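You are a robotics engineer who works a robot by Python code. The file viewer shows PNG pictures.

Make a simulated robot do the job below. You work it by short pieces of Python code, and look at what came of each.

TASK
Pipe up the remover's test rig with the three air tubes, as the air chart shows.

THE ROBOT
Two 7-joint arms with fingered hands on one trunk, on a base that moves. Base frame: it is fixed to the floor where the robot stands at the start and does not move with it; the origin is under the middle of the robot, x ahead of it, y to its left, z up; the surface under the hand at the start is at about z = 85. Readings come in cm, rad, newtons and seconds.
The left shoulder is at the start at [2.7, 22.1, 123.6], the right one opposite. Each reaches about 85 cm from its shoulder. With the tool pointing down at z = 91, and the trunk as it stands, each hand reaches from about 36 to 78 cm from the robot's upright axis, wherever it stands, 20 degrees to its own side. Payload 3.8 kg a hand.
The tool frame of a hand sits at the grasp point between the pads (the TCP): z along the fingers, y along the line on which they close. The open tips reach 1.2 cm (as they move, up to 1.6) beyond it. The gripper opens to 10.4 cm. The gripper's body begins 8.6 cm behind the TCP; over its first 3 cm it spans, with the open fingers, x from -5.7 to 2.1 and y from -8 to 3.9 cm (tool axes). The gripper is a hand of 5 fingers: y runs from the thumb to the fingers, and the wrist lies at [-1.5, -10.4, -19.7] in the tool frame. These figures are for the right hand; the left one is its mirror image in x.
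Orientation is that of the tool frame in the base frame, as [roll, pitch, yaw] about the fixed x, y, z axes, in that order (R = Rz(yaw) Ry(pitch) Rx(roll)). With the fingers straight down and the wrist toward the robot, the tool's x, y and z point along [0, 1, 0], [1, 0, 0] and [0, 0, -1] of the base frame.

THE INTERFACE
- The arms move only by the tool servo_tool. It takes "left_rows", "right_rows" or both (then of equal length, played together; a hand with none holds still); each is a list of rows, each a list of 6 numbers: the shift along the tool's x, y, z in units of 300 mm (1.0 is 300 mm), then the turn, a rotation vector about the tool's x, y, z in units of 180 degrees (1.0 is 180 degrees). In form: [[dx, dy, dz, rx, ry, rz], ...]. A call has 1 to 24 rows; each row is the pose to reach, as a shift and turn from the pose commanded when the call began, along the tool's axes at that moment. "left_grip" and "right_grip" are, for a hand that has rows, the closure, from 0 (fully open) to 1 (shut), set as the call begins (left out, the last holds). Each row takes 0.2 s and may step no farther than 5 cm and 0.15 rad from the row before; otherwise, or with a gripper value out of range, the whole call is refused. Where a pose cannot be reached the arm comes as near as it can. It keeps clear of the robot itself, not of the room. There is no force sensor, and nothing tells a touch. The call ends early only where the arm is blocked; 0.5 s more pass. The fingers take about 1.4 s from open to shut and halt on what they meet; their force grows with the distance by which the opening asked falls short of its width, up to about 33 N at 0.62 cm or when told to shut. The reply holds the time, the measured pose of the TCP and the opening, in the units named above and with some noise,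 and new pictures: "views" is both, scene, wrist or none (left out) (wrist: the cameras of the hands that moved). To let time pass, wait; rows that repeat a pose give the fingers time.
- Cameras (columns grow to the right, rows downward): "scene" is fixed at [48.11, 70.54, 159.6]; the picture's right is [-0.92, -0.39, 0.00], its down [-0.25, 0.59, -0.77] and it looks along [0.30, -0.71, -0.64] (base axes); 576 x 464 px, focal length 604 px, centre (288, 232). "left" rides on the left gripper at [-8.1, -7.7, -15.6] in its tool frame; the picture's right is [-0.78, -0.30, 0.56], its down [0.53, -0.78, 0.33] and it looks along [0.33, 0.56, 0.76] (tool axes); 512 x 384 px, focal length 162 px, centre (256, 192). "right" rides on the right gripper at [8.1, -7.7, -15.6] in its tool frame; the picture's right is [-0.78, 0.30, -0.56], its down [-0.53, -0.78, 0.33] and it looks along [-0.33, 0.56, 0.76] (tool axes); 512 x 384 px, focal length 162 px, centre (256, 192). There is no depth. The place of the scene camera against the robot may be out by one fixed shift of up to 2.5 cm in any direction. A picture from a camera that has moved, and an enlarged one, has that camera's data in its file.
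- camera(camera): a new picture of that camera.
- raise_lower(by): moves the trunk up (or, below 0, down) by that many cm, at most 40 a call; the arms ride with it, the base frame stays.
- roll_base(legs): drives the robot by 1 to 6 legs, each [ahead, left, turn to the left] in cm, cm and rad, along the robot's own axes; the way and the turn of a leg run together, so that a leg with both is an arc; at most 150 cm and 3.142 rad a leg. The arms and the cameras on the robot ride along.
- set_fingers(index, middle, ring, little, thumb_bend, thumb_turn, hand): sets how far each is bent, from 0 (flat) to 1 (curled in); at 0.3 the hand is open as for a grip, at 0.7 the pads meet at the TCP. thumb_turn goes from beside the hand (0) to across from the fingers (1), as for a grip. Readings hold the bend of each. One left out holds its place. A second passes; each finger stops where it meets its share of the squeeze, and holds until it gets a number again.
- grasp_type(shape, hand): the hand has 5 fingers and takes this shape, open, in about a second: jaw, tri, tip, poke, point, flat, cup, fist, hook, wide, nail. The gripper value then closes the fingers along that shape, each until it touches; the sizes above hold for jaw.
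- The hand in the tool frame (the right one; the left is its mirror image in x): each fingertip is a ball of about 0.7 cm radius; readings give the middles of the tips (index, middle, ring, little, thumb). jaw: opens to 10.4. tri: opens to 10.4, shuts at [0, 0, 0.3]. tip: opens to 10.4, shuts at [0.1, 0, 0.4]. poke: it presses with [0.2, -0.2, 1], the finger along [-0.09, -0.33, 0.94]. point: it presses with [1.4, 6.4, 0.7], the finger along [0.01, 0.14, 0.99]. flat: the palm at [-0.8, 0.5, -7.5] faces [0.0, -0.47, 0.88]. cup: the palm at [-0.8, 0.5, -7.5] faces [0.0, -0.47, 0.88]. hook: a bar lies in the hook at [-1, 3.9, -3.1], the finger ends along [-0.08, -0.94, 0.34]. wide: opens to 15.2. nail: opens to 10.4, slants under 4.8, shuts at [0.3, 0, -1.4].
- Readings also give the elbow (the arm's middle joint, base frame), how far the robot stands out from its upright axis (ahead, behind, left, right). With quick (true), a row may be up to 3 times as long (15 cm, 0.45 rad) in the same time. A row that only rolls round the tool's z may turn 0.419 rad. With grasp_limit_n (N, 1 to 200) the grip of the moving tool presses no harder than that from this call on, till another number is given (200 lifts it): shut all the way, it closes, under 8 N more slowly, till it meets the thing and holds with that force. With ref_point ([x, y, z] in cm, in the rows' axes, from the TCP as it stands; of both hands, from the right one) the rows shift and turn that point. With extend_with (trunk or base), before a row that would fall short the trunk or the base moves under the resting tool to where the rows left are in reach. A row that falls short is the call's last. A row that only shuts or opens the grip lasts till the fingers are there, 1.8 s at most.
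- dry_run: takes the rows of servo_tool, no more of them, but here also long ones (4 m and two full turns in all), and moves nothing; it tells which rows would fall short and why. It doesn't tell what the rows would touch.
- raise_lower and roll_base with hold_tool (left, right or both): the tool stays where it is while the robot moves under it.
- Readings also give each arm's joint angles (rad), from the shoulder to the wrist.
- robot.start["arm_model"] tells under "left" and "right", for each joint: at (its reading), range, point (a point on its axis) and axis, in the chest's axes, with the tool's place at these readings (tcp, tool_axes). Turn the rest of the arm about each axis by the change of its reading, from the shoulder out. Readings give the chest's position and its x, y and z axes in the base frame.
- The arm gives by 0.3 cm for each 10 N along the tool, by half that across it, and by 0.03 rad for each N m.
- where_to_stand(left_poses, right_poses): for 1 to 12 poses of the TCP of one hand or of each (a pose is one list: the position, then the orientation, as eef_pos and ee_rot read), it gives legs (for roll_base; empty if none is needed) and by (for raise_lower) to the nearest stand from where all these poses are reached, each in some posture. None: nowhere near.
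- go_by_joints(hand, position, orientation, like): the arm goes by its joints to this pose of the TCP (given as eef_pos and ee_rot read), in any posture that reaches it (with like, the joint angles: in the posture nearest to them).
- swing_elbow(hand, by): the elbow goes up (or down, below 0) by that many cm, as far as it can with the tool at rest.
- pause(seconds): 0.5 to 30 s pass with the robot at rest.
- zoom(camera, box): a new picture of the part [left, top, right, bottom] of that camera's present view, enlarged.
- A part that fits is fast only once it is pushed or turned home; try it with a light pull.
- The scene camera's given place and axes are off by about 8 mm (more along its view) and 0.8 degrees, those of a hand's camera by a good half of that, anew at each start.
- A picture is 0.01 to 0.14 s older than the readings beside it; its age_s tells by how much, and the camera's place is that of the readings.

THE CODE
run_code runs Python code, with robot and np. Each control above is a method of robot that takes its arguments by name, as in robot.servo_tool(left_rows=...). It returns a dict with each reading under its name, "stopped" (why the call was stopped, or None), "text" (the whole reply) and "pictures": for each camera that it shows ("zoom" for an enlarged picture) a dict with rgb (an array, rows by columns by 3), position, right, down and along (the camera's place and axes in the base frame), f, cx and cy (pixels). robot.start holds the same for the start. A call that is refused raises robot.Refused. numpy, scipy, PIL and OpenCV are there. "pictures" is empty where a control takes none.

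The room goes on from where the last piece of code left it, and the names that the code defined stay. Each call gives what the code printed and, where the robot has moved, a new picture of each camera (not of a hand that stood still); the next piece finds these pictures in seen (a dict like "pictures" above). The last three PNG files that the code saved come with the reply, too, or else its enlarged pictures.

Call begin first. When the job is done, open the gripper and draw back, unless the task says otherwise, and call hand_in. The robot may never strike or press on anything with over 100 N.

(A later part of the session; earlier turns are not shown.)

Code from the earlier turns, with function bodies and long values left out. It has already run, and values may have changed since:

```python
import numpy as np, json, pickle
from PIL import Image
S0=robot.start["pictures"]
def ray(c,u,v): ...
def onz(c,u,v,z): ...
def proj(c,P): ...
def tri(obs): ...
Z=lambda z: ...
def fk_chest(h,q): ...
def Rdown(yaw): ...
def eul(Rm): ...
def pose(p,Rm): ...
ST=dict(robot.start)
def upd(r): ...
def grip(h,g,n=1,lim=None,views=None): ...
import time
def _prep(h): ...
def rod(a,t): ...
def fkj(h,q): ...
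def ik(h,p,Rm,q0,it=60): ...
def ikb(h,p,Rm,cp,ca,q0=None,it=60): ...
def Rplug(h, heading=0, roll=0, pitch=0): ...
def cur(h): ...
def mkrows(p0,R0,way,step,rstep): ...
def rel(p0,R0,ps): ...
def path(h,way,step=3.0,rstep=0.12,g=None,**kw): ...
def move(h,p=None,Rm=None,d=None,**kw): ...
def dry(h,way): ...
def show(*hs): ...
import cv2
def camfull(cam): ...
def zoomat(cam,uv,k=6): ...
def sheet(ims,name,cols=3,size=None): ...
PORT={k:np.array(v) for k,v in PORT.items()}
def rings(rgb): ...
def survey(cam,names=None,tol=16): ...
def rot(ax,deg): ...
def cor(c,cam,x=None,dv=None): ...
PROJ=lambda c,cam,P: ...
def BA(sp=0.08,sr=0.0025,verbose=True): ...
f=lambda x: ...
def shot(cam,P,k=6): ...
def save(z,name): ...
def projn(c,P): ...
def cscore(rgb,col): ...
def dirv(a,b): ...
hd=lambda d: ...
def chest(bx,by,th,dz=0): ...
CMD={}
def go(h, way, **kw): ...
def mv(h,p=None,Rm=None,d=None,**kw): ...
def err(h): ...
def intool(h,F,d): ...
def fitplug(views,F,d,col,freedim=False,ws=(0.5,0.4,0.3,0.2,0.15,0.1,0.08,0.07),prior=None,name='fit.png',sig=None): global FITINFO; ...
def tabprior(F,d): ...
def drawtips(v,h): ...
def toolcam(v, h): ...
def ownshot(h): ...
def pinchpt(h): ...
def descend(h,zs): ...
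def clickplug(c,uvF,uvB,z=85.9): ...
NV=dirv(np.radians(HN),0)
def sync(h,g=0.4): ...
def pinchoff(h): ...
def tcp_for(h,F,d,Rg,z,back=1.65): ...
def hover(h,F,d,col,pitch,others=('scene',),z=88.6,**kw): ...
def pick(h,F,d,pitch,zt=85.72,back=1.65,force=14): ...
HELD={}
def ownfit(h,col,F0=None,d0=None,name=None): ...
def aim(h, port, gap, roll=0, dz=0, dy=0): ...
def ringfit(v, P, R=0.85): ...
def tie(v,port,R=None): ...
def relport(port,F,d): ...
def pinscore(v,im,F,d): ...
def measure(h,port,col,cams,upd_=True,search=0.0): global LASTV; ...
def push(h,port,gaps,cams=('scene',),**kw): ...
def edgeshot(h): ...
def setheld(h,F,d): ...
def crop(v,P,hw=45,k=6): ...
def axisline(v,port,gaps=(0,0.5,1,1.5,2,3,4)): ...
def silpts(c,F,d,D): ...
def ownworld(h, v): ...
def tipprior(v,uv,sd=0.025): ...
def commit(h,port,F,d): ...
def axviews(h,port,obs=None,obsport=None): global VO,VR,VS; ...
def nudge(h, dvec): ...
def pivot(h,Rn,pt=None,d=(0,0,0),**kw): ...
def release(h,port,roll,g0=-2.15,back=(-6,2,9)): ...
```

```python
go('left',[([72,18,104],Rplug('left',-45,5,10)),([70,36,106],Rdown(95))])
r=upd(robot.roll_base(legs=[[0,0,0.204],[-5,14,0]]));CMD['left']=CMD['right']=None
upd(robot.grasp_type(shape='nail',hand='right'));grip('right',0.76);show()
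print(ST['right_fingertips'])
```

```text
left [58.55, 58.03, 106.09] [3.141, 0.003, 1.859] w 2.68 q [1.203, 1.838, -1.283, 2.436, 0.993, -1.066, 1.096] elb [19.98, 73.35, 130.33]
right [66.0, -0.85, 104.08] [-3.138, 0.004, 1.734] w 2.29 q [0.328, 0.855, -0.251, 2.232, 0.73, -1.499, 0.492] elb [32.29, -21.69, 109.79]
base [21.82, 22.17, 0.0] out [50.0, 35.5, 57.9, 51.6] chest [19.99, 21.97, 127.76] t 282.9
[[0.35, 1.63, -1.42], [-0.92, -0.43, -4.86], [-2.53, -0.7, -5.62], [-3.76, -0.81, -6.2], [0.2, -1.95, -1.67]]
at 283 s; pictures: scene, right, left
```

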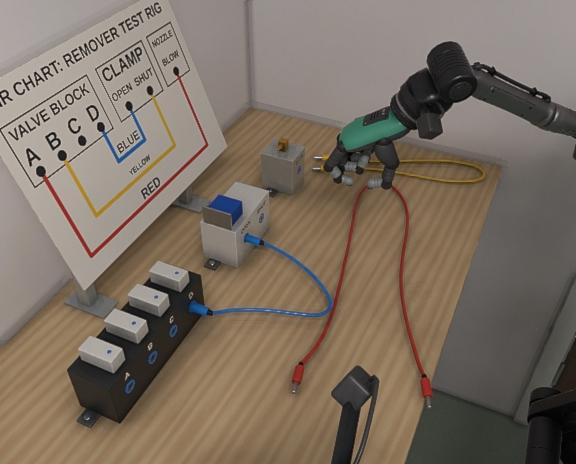

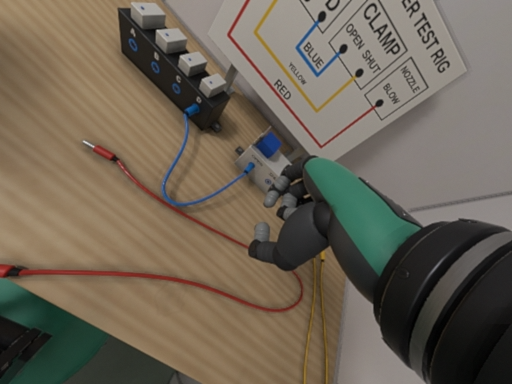

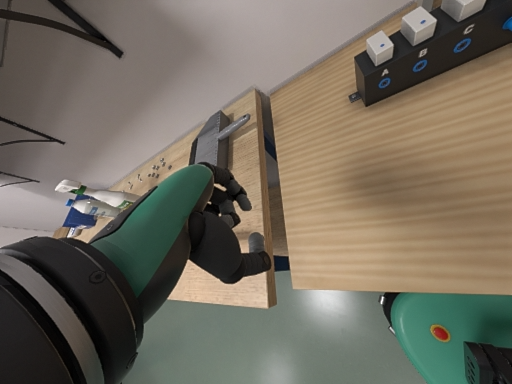

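```python
mv('right',[62,14,104],Rdown(85));
def topview(c,z=85.3,x0=40,x1=100,y0=-50,y1=62,k=8):
    X,Y=np.meshgrid(np.arange(x1,x0,-1/k),np.arange(y1,y0,-1/k),indexing='ij')
    uv=projn(c,np.stack([X,Y,np.full_like(X,z)],-1)).astype(np.float32)-.5
    im=cv2.remap(c['rgb'],uv[...,0],uv[...,1],cv2.INTER_CUBIC)
    for x in range(x0,x1,10): cv2.line(im,(0,(x1-x)*k),(12,(x1-x)*k),(255,255,255));cv2.putText(im,str(x),(14,(x1-x)*k+4),0,0.4,(255,255,255))
    for y in range(-40,y1,10):
        cv2.putText(im,str(y),((y1-y)*k-8,12),0,0.4,(255,255,255))
        for x in range(x0,x1,10): cv2.circle(im,((y1-y)*k,(x1-x)*k),1,(255,255,255),-1)
    return im
sc=cor(camfull('scene'),'scene');s0=cor(S0['scene'],'scene')
sheet([topview(s0),topview(sc)],'s.png',cols=1)
```

```text
at 285 s; pictures: scene, right, s.png
```

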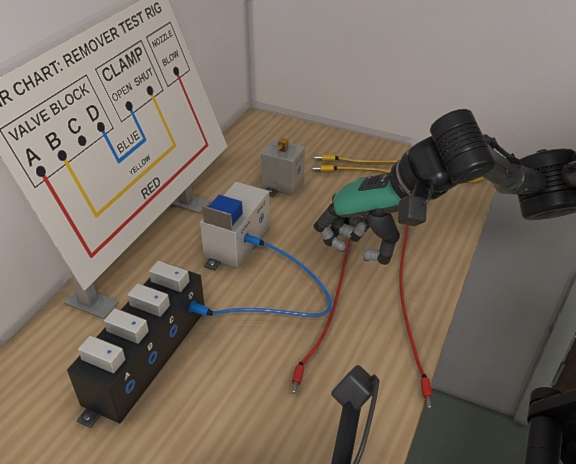

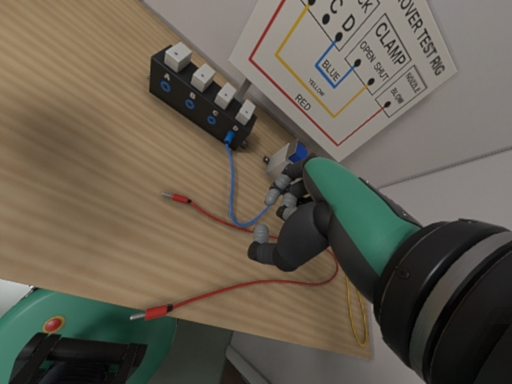

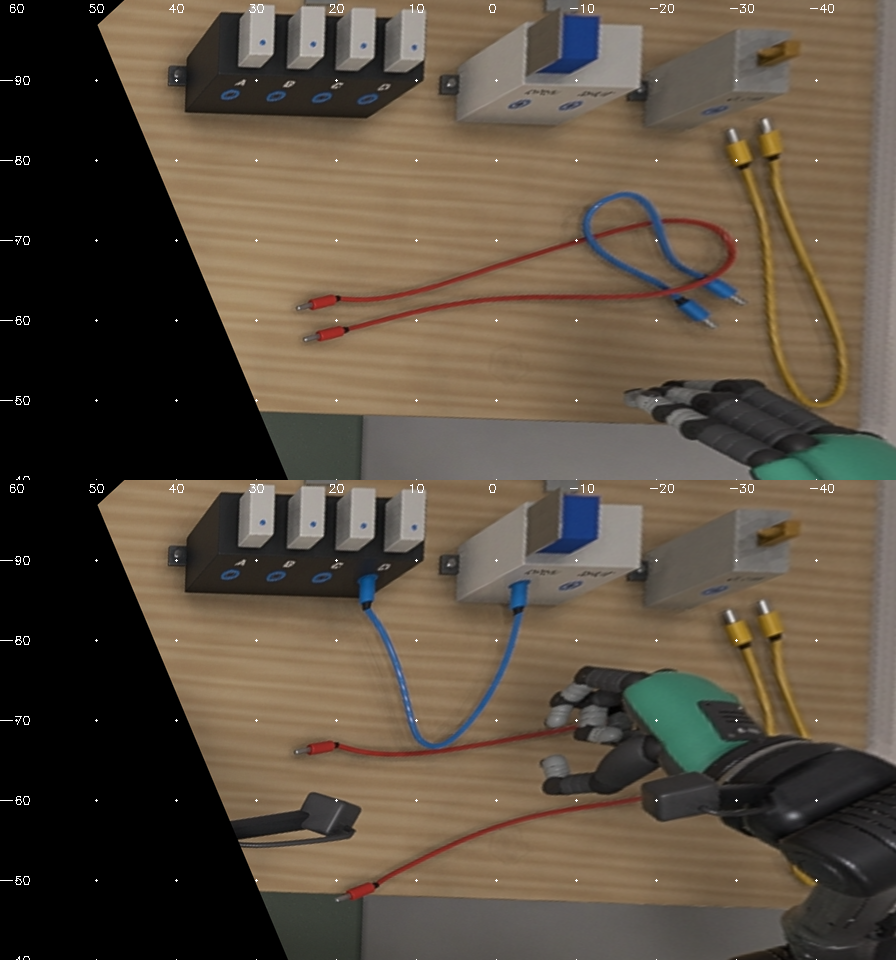

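```python
from scipy.interpolate import splprep,splev
from scipy.optimize import minimize
cr=cor(camfull('right'),'right');print('blue bight',tri([(sc,331,307),(cr,243,226)]))
def resample(P,n):
    P=np.array(P,float);tck,u=splprep(P.T,s=0.2,k=3);Q=np.array(splev(np.linspace(0,1,600),tck)).T
    s=np.r_[0,np.cumsum(np.linalg.norm(np.diff(Q,axis=0),axis=1))];t=np.linspace(0,s[-1],n+1)
    return np.c_[np.interp(t,s,Q[:,0]),np.interp(t,s,Q[:,1])],s[-1]/n
class Rod:
    def __init__(s,rest,now,n=44,EI=3000,mu=0.6):
        R,s.l=resample(rest,n);s.k0=np.diff(np.unwrap(np.arctan2(*np.diff(R,axis=0).T[::-1])));Q,_=resample(now,n)
        s.th=np.unwrap(np.arctan2(*np.diff(Q,axis=0).T[::-1]));s.p=Q[0].copy();s.EI=EI;s.mu=mu;s.fix={}
    def pts(s,x=None):
        x=np.r_[s.p,s.th] if x is None else x
        return x[:2]+np.r_[[[0,0]],np.cumsum(s.l*np.c_[np.cos(x[2:]),np.sin(x[2:])],0)]
    def end(s,e):
        P=s.pts();return (P[0],np.degrees(s.th[0])+180) if e==0 else (P[-1],np.degrees(s.th[-1]))
    def step(s):
        P0=s.pts();fr=s.mu*s.l*np.where(P0[:,0]>47.5,1,0.15);fr[[0,-1]]*=2
        def f(x):
            th=x[2:];P=s.pts(x);k=np.diff(th)-s.k0;E=0.5*s.EI/s.l*(k@k);g=np.zeros(len(th));g[1:]+=s.EI/s.l*k;g[:-1]-=s.EI/s.l*k
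            D=P-P0;nd=np.sqrt((D**2).sum(1)+0.003);E+=fr@nd;G=D*(fr/nd)[:,None]
            w=np.maximum(P[:,0]-84.5,0);E+=20*(w@w);G[:,0]+=40*w
            for e,(pt,a) in s.fix.items():
                i=0 if e==0 else -1;dd=P[i]-pt;E+=100*dd@dd;G[i]+=200*dd
                da=th[i]-np.radians(a-180 if e==0 else a);E+=5e3*da*da;g[i]+=1e4*da
            C=np.cumsum(G[::-1],0)[::-1];g+=s.l*(-np.sin(th)*C[1:,0]+np.cos(th)*C[1:,1])
            return E,np.r_[C[0],g]
        x=minimize(f,np.r_[s.p,s.th],jac=True,method='BFGS',options=dict(maxiter=300,gtol=0.05)).x;s.p=x[:2];s.th=x[2:]
    def drag(s,e,way,keep=False):
        p,a=s.end(e);p=p.copy();out=[]
        for x,y,h in way:
            h=a+(h-a+180)%360-180;n=int(max(np.hypot(x-p[0],y-p[1])/2,abs(h-a)/10))+1
            for i in range(1,n+1):
                s.fix[e]=(p+(np.array([x,y])-p)*i/n,a+(h-a)*i/n);s.step()
            p=np.array([x,y],float);a=h;k=(np.diff(s.th)-s.k0)/s.l;out.append((s.pts(),k[0 if e==0 else -1]))
        if not keep: del s.fix[e];s.step();out.append((s.pts(),0))
        return out
def plotrods(seqs,name='p.png'):
    ims=[];k=3
    for seq in seqs:
        im=np.full((80*k,125*k,3),255,np.uint8);T=lambda P:np.c_[(70-np.array(P)[:,1])*k,(100-np.array(P)[:,0])*k].astype(np.int32)
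        for L_ in ([(47.5,62),(47.5,-47)],[(85.9,39),(85.3,16)],[(84.8,5),(84.5,-8)],[(84,-18),(84,-25)],[(85,19.4),(72,15),(65,10),(72,4),(85,1.5)]): cv2.polylines(im,[T(L_)],False,(0,0,200),1)
        for i,(P,m) in enumerate(seq):
            c=int(200*(1-(i+1)/len(seq)));cv2.polylines(im,[T(P)],False,(255-c//4,c,c),1+(i==len(seq)-1),cv2.LINE_AA)
        cv2.putText(im,' '.join('%.2f'%m for P,m in seq),(3,232),0,0.35,(0,0,0));ims.append(im)
    sheet(ims,name,cols=3)
redrest=[(62.7,20),(62.7,15),(64.5,8),(67,0),(70,-10),(72.2,-20),(72,-25),(69,-29.3),(66,-28),(63.5,-22),(63,-15),(62.8,-5),(62.3,3),(60.8,11),(58.8,19)]
s1=[(302,366),(325,338),(338,295),(346,245),(352,210),(362,190),(378,183),(397,190),(407,212),(404,250),(402,285),(409,330),(424,376)]
rednow=[onz(sc,u,v,85.3)[:2] for u,v in s1];print(np.round(rednow).tolist())
t0=time.time();seqs=[]
r_=Rod(redrest,rednow)
seqs+=[r_.drag(0,[(68,18,70),(74,10,10)])]
seqs+=[r_.drag(1,[(56,25,80),(66,35,30),(81,35.7,0)],keep=True)]
seqs+=[r_.drag(0,[(74,0,-10),(74,-12,-20),(80,-21.4,0)],keep=True)]
r_=Rod(redrest,rednow)
seqs+=[r_.drag(1,[(52,28,90),(58,40,60),(66,44,30)])]
seqs+=[r_.drag(0,[(74,25,30),(75,5,-10),(74,-12,-20),(80,-21.4,0)],keep=True)]
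seqs+=[r_.drag(1,[(72,37,10),(81,35.7,0)],keep=True)]
r_=Rod(redrest,rednow)
seqs+=[r_.drag(0,[(70,30,50),(81,35.7,0)],keep=True)]
seqs+=[r_.drag(1,[(58,15,30),(62,-5,-30),(72,-18,-30),(80,-21.4,0)],keep=True)]
plotrods(seqs);print(time.time()-t0)
```

```text
blue bight (array([66.864,  7.329, 85.345]), [0.23, 0.23])
[[67.0, 20.0], [65.0, 14.0], [66.0, 4.0], [69.0, -8.0], [71.0, -18.0], [72.0, -26.0], [69.0, -29.0], [65.0, -28.0], [61.0, -22.0], [59.0, -11.0], [57.0, -2.0], [54.0, 7.0], [49.0, 15.0]]
4.609426736831665
at 285 s; pictures: p.png
```

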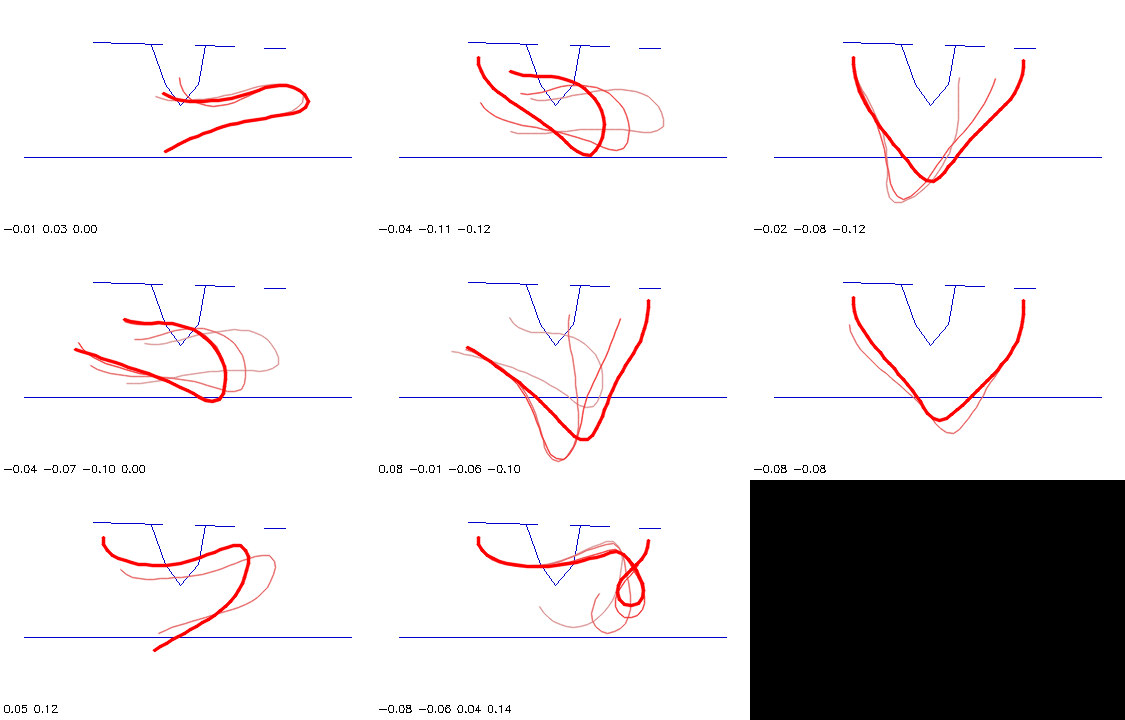

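```python
F0,d0=clickplug(cr,(144,315),(167,311));print(F0,hd(d0))
Fr2,dr2=fitplug([shot('right',F0,4),shot('scene',F0,6)],F0,d0,'red',prior=tabprior);print(Fr2,hd(dr2),FITINFO['off'])
Image.open('fit.png').save('fit0.png')
mv('left',[62,52,106],Rdown(95))
r=upd(robot.roll_base(legs=[[-14,6,0]]));CMD['left']=CMD['right']=None;show()
Rg=Rplug('right',hd(dr2)[0],0,19)
print(dry('right',[(tcp_for('right',Fr2,dr2,Rg,91),Rg),(tcp_for('right',Fr2,dr2,Rg,85.7),Rg)]))
```

```text
[48.235 18.79  86.05 ] (106.6, 6.5)
[48.277 18.551 85.8  ] (110.4, 3.0) [ 0.02  0.01 -0.09 -0.12]
left [47.8, 58.24, 106.05] [-3.139, 0.003, 1.659] w 2.68 q [1.189, 1.614, -1.236, 2.379, 0.995, -1.11, 1.005] elb [12.37, 79.44, 128.16]
right [47.97, 20.15, 103.81] [3.14, 0.005, 1.484] w 2.48 q [0.56, 0.45, -0.744, 2.29, 0.223, -1.92, 0.948] elb [25.33, -4.94, 105.49]
base [8.07, 28.29, -0.007] out [46.2, 37.1, 58.3, 39.8] chest [5.86, 28.21, 127.9] t 287.7
every row is in reach
right fingertips at the last pose, as now bent (base frame): [[50.9, 17.7, 85.6], [49.4, 14.8, 88.5], [49.8, 13.1, 88.7], [50.1, 11.8, 89.0], [47.1, 16.2, 85.8]]
at 288 s; pictures: scene, right, left, fit.png, fit0.png
```

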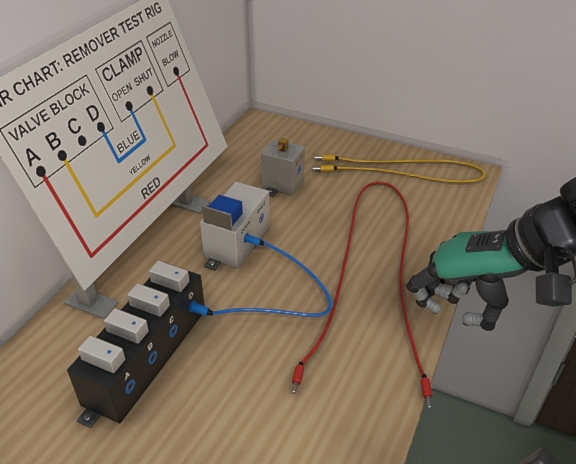

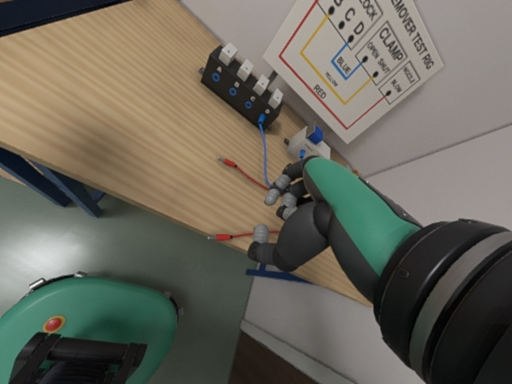

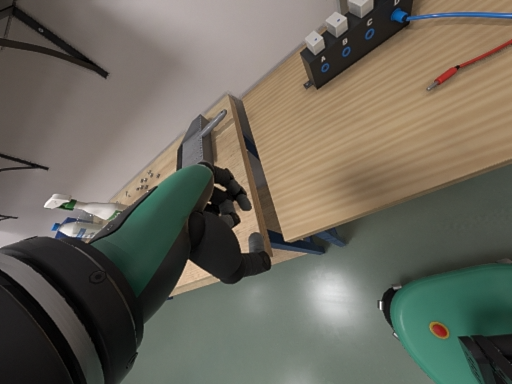

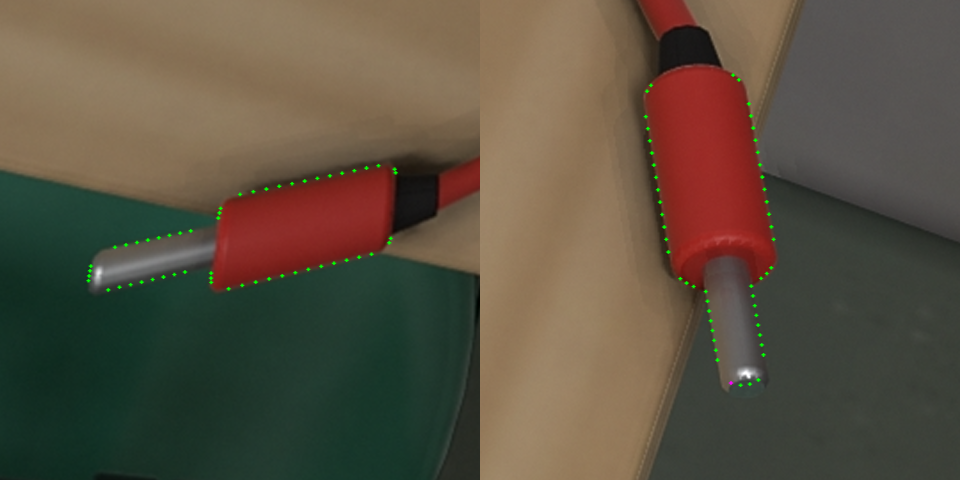

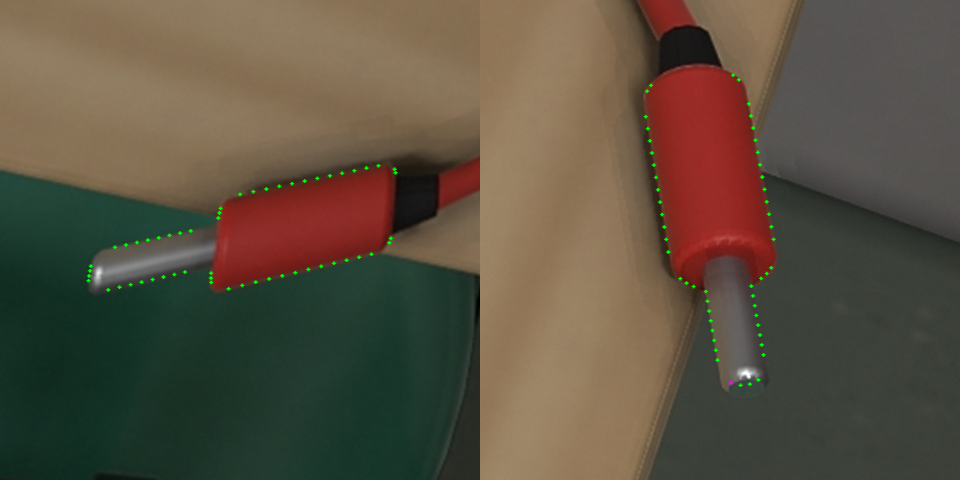

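```python
cl=cor(camfull('left'),'left');cr=cor(camfull('right'),'right')
print('feet',tri([(cl,344,244),(cr,100,215)]),tri([(cl,324,251),(cr,66,205)]),onz(cl,344,244,2),onz(cl,324,251,2),'corner',onz(cl,285,240,85),onz(cl,272,260,87))
Fr2,dr2=hover('right',Fr2,dr2,'red',19,others=('scene',));show('right');print(ST['right_fingertips'])
```

```text
feet (array([56.232, 59.045, -6.061]), [0.37, 0.37]) (array([55.091, 72.085, -0.552]), [0.09, 0.09]) [54.934 58.479  2.   ] [54.887 71.617  2.   ] corner [50.215 63.566 85.   ] [46.796 67.204 87.   ]
[48.141 18.472 85.66 ] (111.8, -1.9) [ 0.02 -0.03  0.03 -0.13] (array([ 0.01,  0.04, -0.03]), array([ 0.001, -0.002, -0.001]))
right [48.82, 17.34, 87.12] [3.138, -0.333, 1.927] w 2.48 q [0.145, 0.745, -0.55, 1.986, 0.764, -0.918, 0.403] elb [15.15, -13.02, 105.66]
base [8.11, 28.26, -0.007] out [47.1, 37.1, 58.2, 48.7] chest [6.09, 28.17, 127.87] t 290.2
[[0.15, 1.98, -1.29], [-0.89, -0.38, -4.66], [-2.55, -0.68, -5.51], [-3.76, -0.81, -6.2], [0.23, -2.1, -1.52]]
at 290 s; pictures: scene, right, fit.png
```

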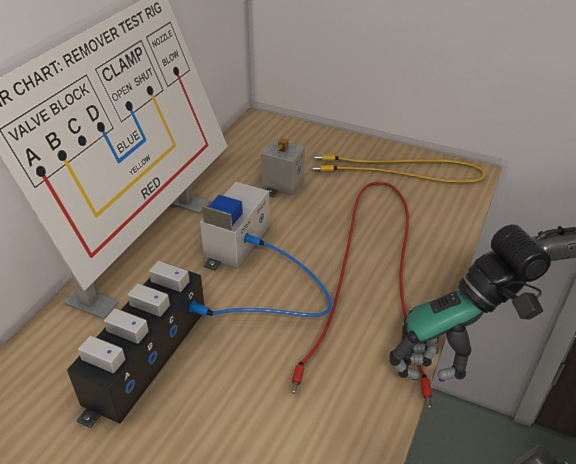

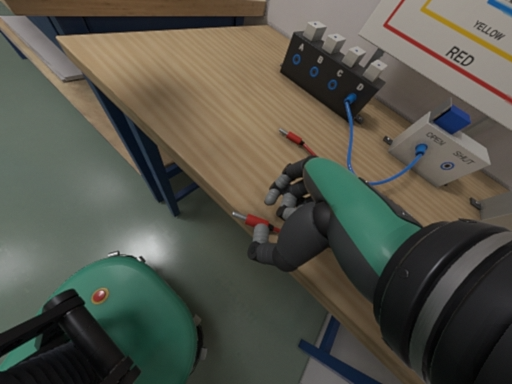

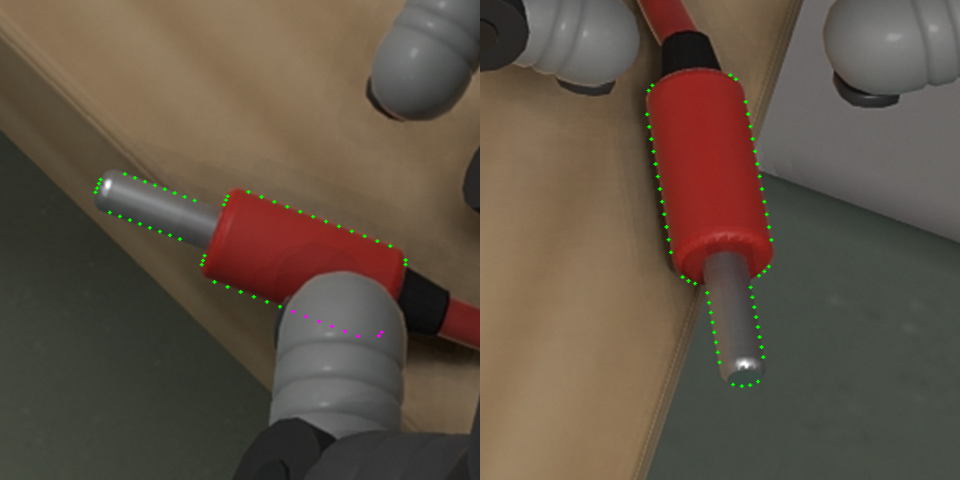

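```python
Fr2=np.array([48.17,18.5,85.68]);dr2=dirv(np.radians(111.5),0)
ims=pick('right',Fr2+[0.1,0.03,0],dr2,20,zt=85.72,force=18);setheld('right',Fr2,dr2);print(HELD['right'])
mv('right',d=[1.0,1.0,2.2],step=0.6);sync('right');print(ST['right_grip_width'],ST['right_fingertips'][0],ST['right_fingertips'][4]);ims.append(ownshot('right')['rgb'])
sheet(ims,'s.png',cols=2)
```

```text
pinch [48.875 16.94  85.789] [-0.01 -0.03  0.07]
0.91 [0.35, 1.07, -1.4] [0.21, -1.44, -1.5]
0.83 [0.43, 1.03, -1.39] [0.32, -1.31, -1.53]
(array([ 1.781, -0.108, -0.764]), array([0.939, 0.003, 0.344]))
0.8 [0.52, 0.95, -1.36] [0.32, -1.31, -1.53]
at 296 s; pictures: scene, right, s.png
```

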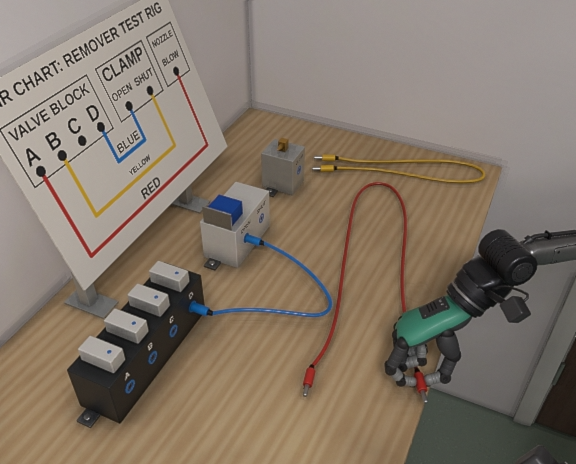

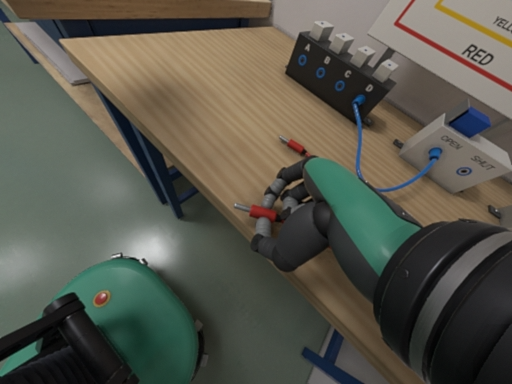

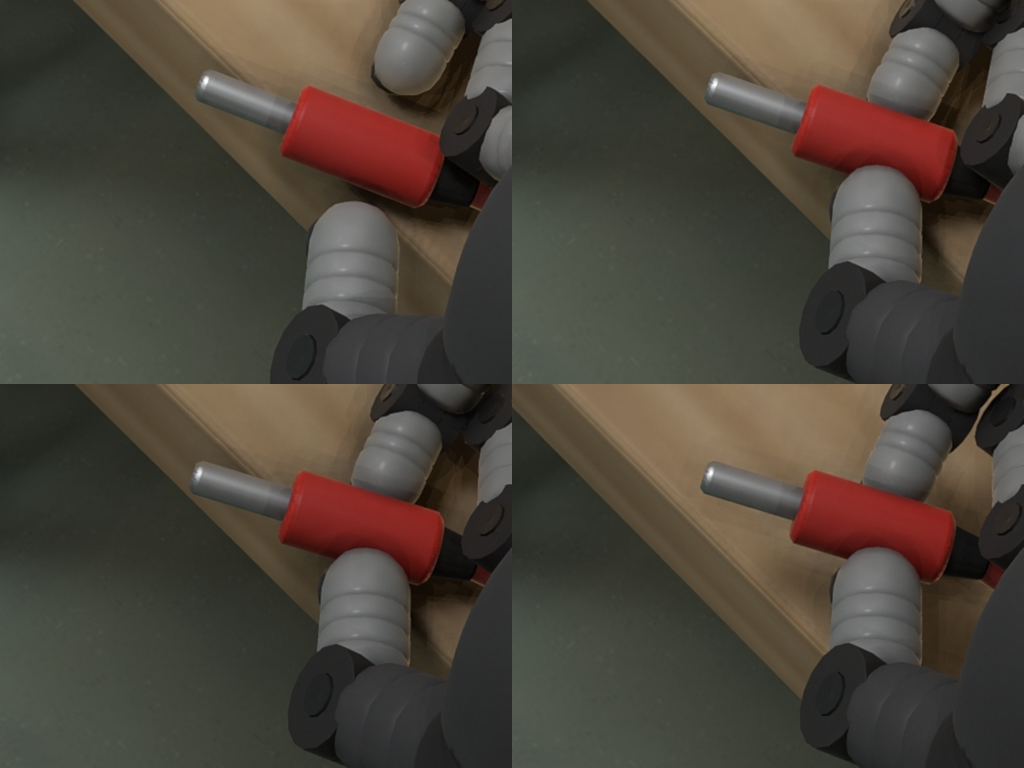

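```python
def carry(h,pts,roll=0,pitch=20,**kw):
    way=[]
    for x,y,z,hh,*rest in pts:
        Rg=Rplug(h,hh,rest[0] if rest else roll,rest[1] if len(rest)>1 else pitch);way.append((np.array([x,y,z])-Rg@pinchoff(h),Rg))
    t=dry(h,way).split('\n')[0]
    if 'every row' not in t: print(t);raise RuntimeError('no reach')
    kw.setdefault('step',1.2);kw.setdefault('rstep',0.05)
    go(h,way,**kw);sync(h);print(h,'w',ST[h+'_grip_width'],ST[h+'_fingertips'][0],ST[h+'_fingertips'][4],'q',ST[h+'_joint angles'],'elb',ST[h+'_elbow'])
carry('right',[(53,26,88,90),(58,34,88,65)])
save(ownshot('right'),'s.png')
```

```text
right w 0.75 [0.23, 0.94, -1.4] [0.41, -1.36, -1.51] q [0.435, 0.028, -0.846, 1.504, -0.232, -1.286, 1.442] elb [23.25, 7.06, 101.6]
at 299 s; pictures: scene, right, s.png
```

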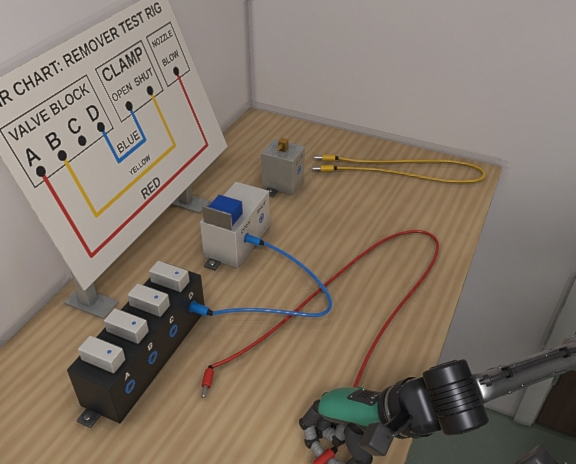

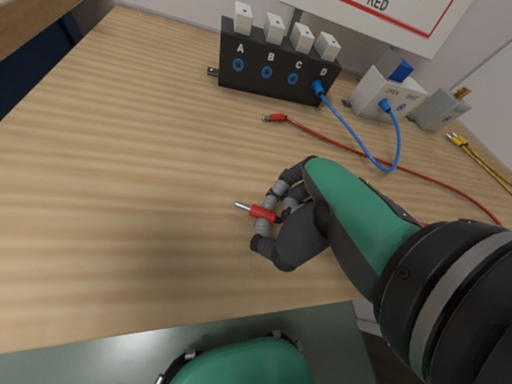

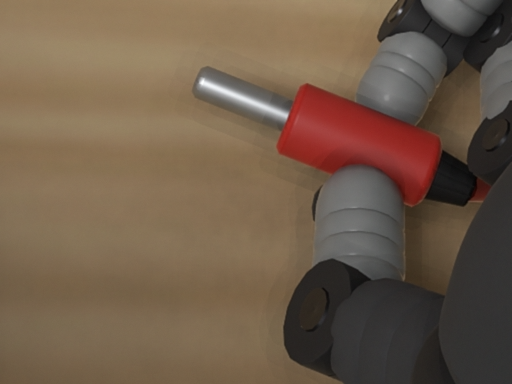

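```python
sc=cor(camfull('scene'),'scene')
s2=[(211,367),(250,346),(290,316),(325,285),(360,259),(395,237),(422,231),(437,242),(432,268),(410,297),(380,340),(357,385)]
obs=np.array([onz(sc,u,v,85.3)[:2] for u,v in s2]);print(obs.round().tolist())
seqs=[]
for EI in (3000,6000,12000,24000,48000):
    r_=Rod(redrest,rednow,EI=EI);o=r_.drag(1,[(50.5,16.5,111),(53,24.2,90),(57.2,32.4,65)],keep=True)
    seqs.append([(obs,0),o[-1]])
plotrods(seqs)
```

```text
[[79.0, 26.0], [75.0, 20.0], [72.0, 12.0], [69.0, 3.0], [66.0, -6.0], [62.0, -14.0], [57.0, -17.0], [54.0, -15.0], [53.0, -8.0], [55.0, 0.0], [57.0, 11.0], [58.0, 20.0]]
at 299 s; pictures: p.png
```

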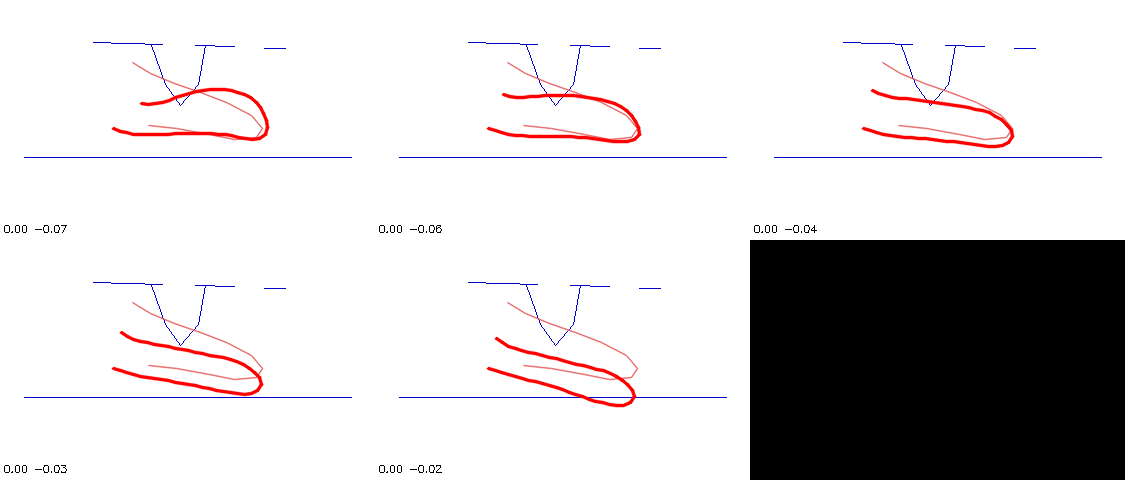

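```python
from scipy.spatial import cKDTree
best=[]
for EI in (2000,4000,8000,16000):
  for al in (0.0,0.3,0.55,0.75):
    r_=Rod(redrest,rednow,EI=EI);r_.k0*=al;r_.step();m0=np.abs(r_.pts()-Rod(redrest,rednow).pts()).max()
    o=r_.drag(1,[(50.5,16.5,111),(53,24.2,90),(57.2,32.4,65)],keep=True);Q,_=resample(o[-1][0],300)
    e=cKDTree(Q).query(obs)[0];best.append((round(float(e.mean()+np.linalg.norm(Q[0]-obs[0])/6),2),EI,al,round(float(m0),1),o[-1]))
best.sort(key=lambda b:b[0]);print([b[:4] for b in best]);plotrods([[(obs,0),b[4]] for b in best[:6]])
```

```text
[(2.28, 16000, 0.75, 1.4), (3.83, 8000, 0.55, 2.5), (4.07, 8000, 0.75, 0.8), (5.61, 8000, 0.3, 5.3), (5.81, 16000, 0.55, 4.0), (6.48, 4000, 0.75, 0.5), (6.62, 2000, 0.75, 0.2), (6.8, 2000, 0.55, 0.5), (6.99, 4000, 0.55, 1.0), (7.25, 2000, 0.3, 1.1), (7.56, 4000, 0.3, 3.1), (7.81, 16000, 0.3, 15.6), (7.93, 8000, 0.0, 9.4), (7.95, 2000, 0.0, 3.0), (7.96, 4000, 0.0, 6.1), (8.24, 16000, 0.0, 53.6)]
at 299 s; pictures: p.png
```

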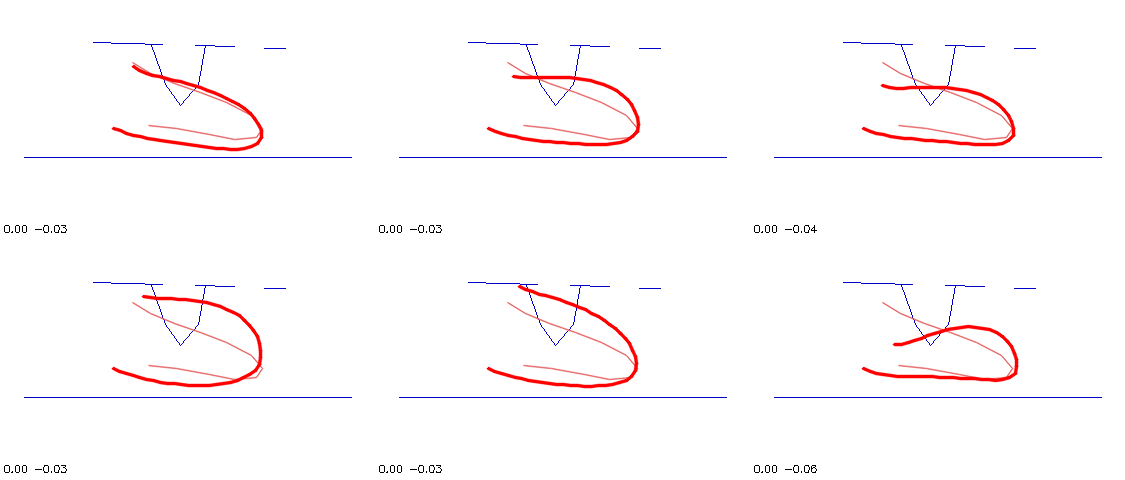

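```python
import copy
seqs=[]
for EI,al in ((16000,0.72),(9000,0.62),(25000,0.78)):
    r0_=Rod(redrest,list(obs)+[(57.2,32.4)],EI=EI);r0_.k0*=al;r0_.fix[1]=(np.array([57.2,32.4]),r0_.end(1)[1]);r0_.step()
    r_=copy.deepcopy(r0_);seqs.append(r_.drag(1,[(64,35,35),(72,36,10),(81,35.7,0)],keep=True))
    r_=copy.deepcopy(r0_);seqs.append(r_.drag(1,[(58,33,30),(62,33,0),(70,35,-25),(81,35.7,0)],keep=True))
    r_=copy.deepcopy(r0_);seqs.append(r_.drag(1,[(58,28,30),(62,22,-5),(68,20,-25),(72,28,-20),(81,35.7,0)],keep=True))
plotrods(seqs)
```

```text
at 299 s; pictures: p.png
```

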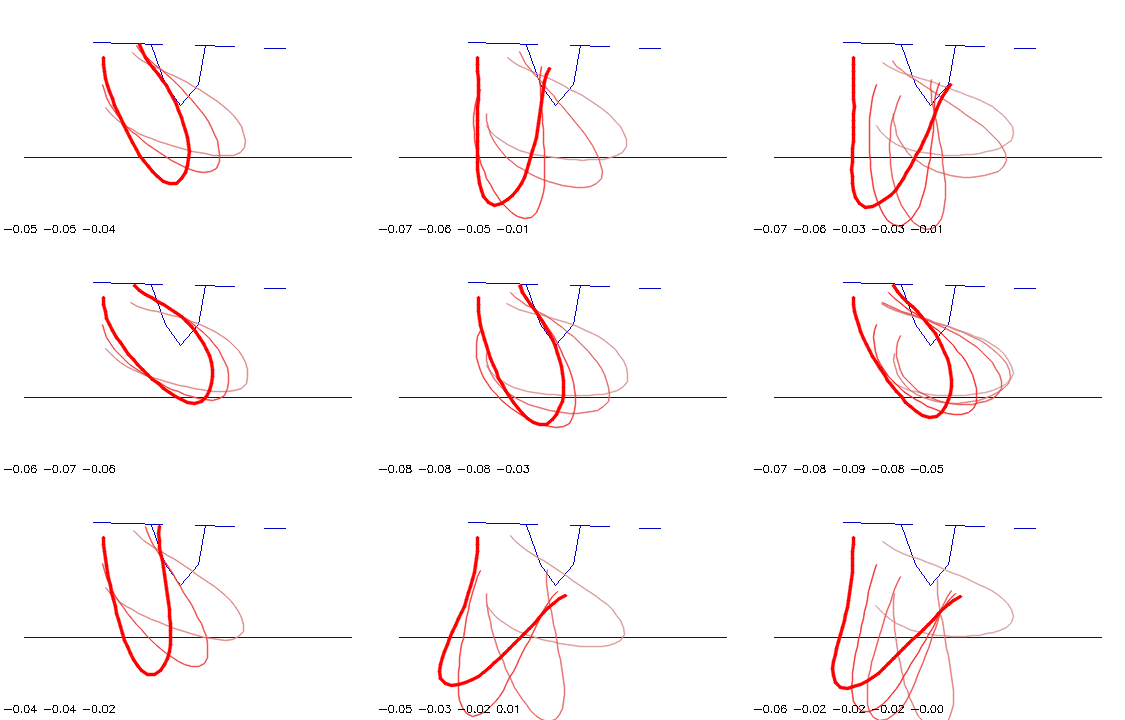

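```python
seqs=[]
for EI,al in ((16000,0.72),(9000,0.62),(25000,0.78)):
    r0_=Rod(redrest,list(obs)+[(57.2,32.4)],EI=EI);r0_.k0*=al;r0_.fix[1]=(np.array([57.2,32.4]),r0_.end(1)[1]);r0_.step()
    del r0_.fix[1];r0_.step()
    r_=copy.deepcopy(r0_);seqs.append(r_.drag(0,[(70,23,70),(74,15,30),(78,0,0),(77,-15,-10),(81,-21.4,0)],keep=True))
    r_=copy.deepcopy(r0_);seqs.append(r_.drag(0,[(72,32,70),(76,25,30),(79,10,10),(79,-10,0),(81,-21.4,0)],keep=True))
    r_=copy.deepcopy(r0_);seqs.append(r_.drag(0,[(76,32,50),(76,28,10),(79,10,-10),(79,-10,-20),(81,-21.4,0)],keep=True))
plotrods(seqs)
```

```text
at 299 s; pictures: p.png
```

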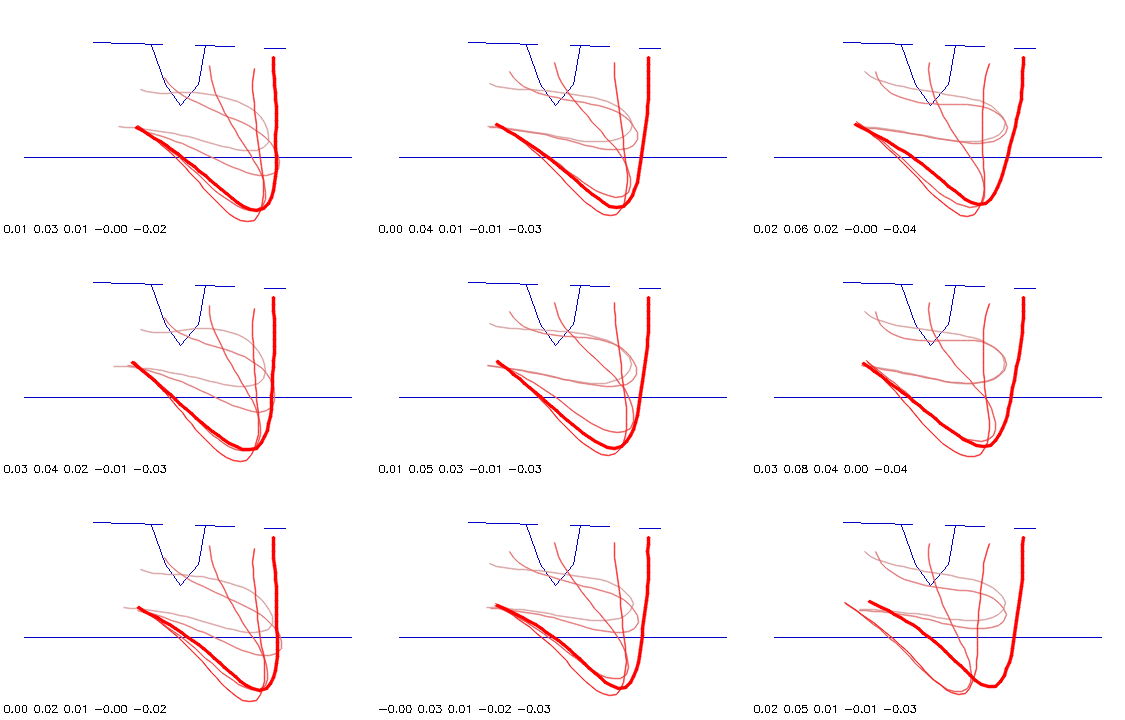

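```python
def laydown(h,up=6):
    p,Rm=CMD[h];z=(p+Rm@pinchoff(h))[2]
    mv(h,d=[0,0,85.95-z],step=0.7);grip(h,1.0,n=2,lim=4);grip(h,0.72,n=4);mv(h,d=[0,0,up],step=1.5)
laydown('right',8)
cr=cor(camfull('right'),'right');sc=cor(camfull('scene'),'scene');show('right')
F0,d0=clickplug(sc,(205,388),(210,371));
Fr1,dr1=fitplug([shot('scene',F0,6),shot('right',F0,6)],F0,d0,'red',prior=tabprior);print(Fr1,hd(dr1),FITINFO['off'])
```

```text
right [58.23, 34.15, 92.46] [-3.14, -0.343, 1.13] w 2.9 q [0.527, 0.063, -0.874, 1.632, -0.138, -1.447, 1.435] elb [25.61, 6.28, 103.19]
base [8.11, 28.26, -0.007] out [55.8, 37.1, 58.2, 33.7] chest [6.17, 28.09, 127.77] t 305.1
[78.085 29.238 85.701] (107.3, 0.7) [ 0.01 -0.06  0.   -0.03]
at 305 s; pictures: scene, right, fit.png
```

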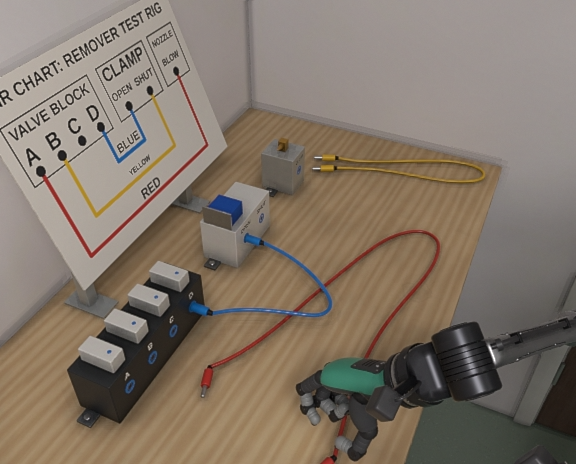

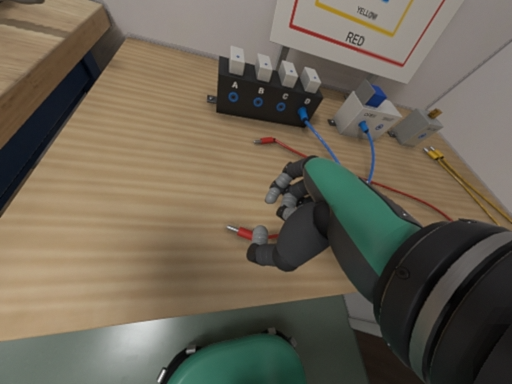

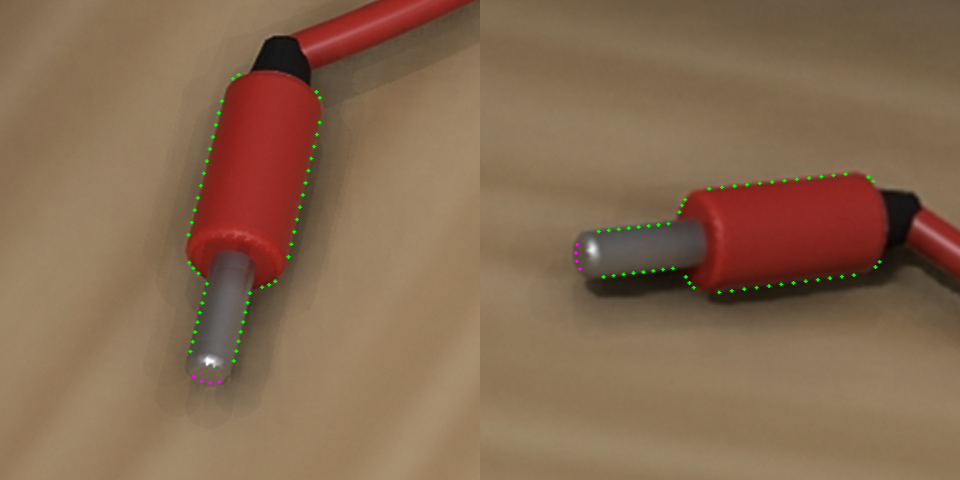

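```python
mv('right',[57,32,98],Rplug('right',80,0,15))
r=upd(robot.roll_base(legs=[[18,-4,0]]));CMD['left']=CMD['right']=None;show()
grip('right',0.76)
Rg=Rplug('right',93,0,17)
for z in (92,88.6): mv('right',tcp_for('right',Fr1,dr1,Rg,z),Rg,step=1.5);sync('right')
Fr1,dr1=fitplug([shot('right',Fr1,5)],Fr1,dr1,'red',prior=lambda F,d:[(F[2]-85.7)/0.02,d[2]/0.02]);print(Fr1,hd(dr1));show('right')
```

```text
left [65.83, 54.16, 105.91] [-3.139, 0.003, 1.659] w 2.68 q [1.189, 1.614, -1.236, 2.379, 0.995, -1.112, 1.005] elb [29.89, 75.43, 127.87]
right [74.8, 27.94, 98.0] [3.139, -0.264, 1.399] w 2.9 q [0.637, 0.208, -0.869, 1.812, 0.14, -1.52, 1.178] elb [45.82, -2.07, 104.9]
base [26.22, 23.94, -0.008] out [55.0, 34.6, 58.2, 35.9] chest [23.68, 24.16, 127.9] t 308.2
[78.217 29.314 85.693] (106.9, 1.3)
right [78.59, 27.85, 87.16] [-3.138, -0.296, 1.619] w 2.39 q [0.595, 0.23, -0.878, 1.48, 0.279, -1.047, 0.925] elb [44.98, -2.61, 104.4]
base [26.21, 23.94, -0.008] out [58.8, 34.6, 58.2, 35.9] chest [24.04, 24.1, 127.77] t 311.7
at 312 s; pictures: scene, right, left, fit.png
```

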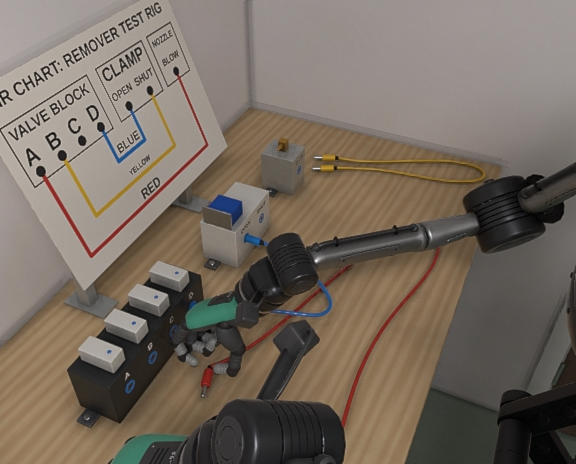

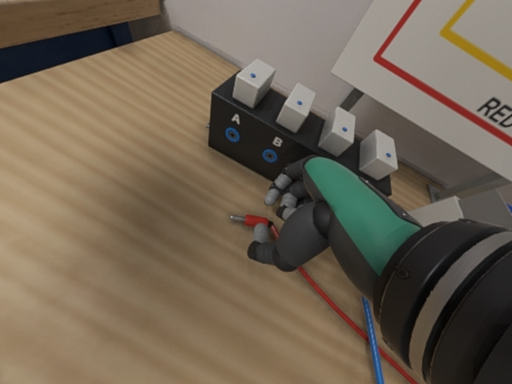

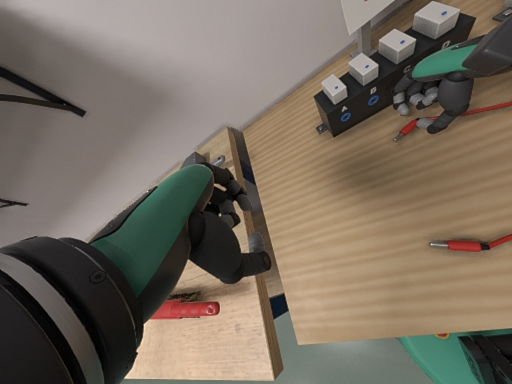

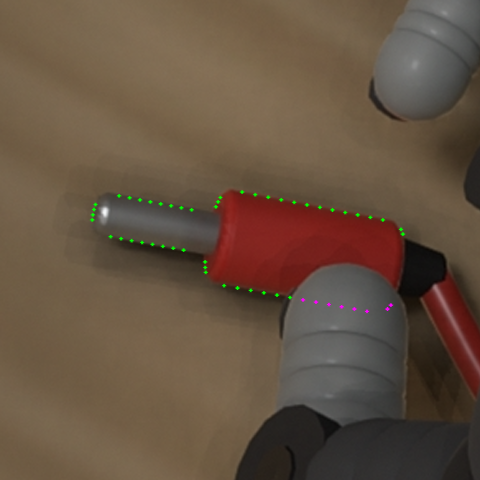

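```python
def pick(h,F,d,pitch,zt=85.72,back=1.65,force=14,heading=None):
    Rg=Rplug(h,hd(d)[0] if heading is None else heading,0,pitch)
    mv(h,tcp_for(h,F,d,Rg,86.6,back),Rg,step=1.0,rstep=0.05);sync(h)
    mv(h,tcp_for(h,F,d,Rg,zt,back),Rg,step=0.5);pm,Rm=cur(h);print('pinch',pm+Rm@pinchpt(h),err(h)[0])
    ims=[ownshot(h)['rgb']]
    grip(h,1.0,lim=6);print(ST[h+'_grip_width'],ST[h+'_fingertips'][0],ST[h+'_fingertips'][4]);ims.append(ownshot(h)['rgb'])
    grip(h,1.0,n=2,lim=force);print(ST[h+'_grip_width'],ST[h+'_fingertips'][0],ST[h+'_fingertips'][4]);ims.append(ownshot(h)['rgb'])
    setheld(h,F,d)
    return ims
ims=pick('right',Fr1,dr1,19,force=18,heading=98);print(HELD['right'])
mv('right',d=[-1.5,0,1.5],step=0.6);sync('right');print(ST['right_grip_width']);ims.append(ownshot('right')['rgb'])
sheet(ims,'s.png',cols=2)
```

```text
pinch [78.73  27.896 85.899] [-0.02  0.1   0.18]
1.33 [0.25, 1.21, -1.28] [0.32, -1.51, -1.41]
0.8 [0.33, 1.06, -1.41] [0.3, -1.28, -1.49]
(array([ 1.609, -0.304, -0.788]), array([ 0.943, -0.155,  0.296]))
0.74
at 317 s; pictures: scene, right, s.png
```

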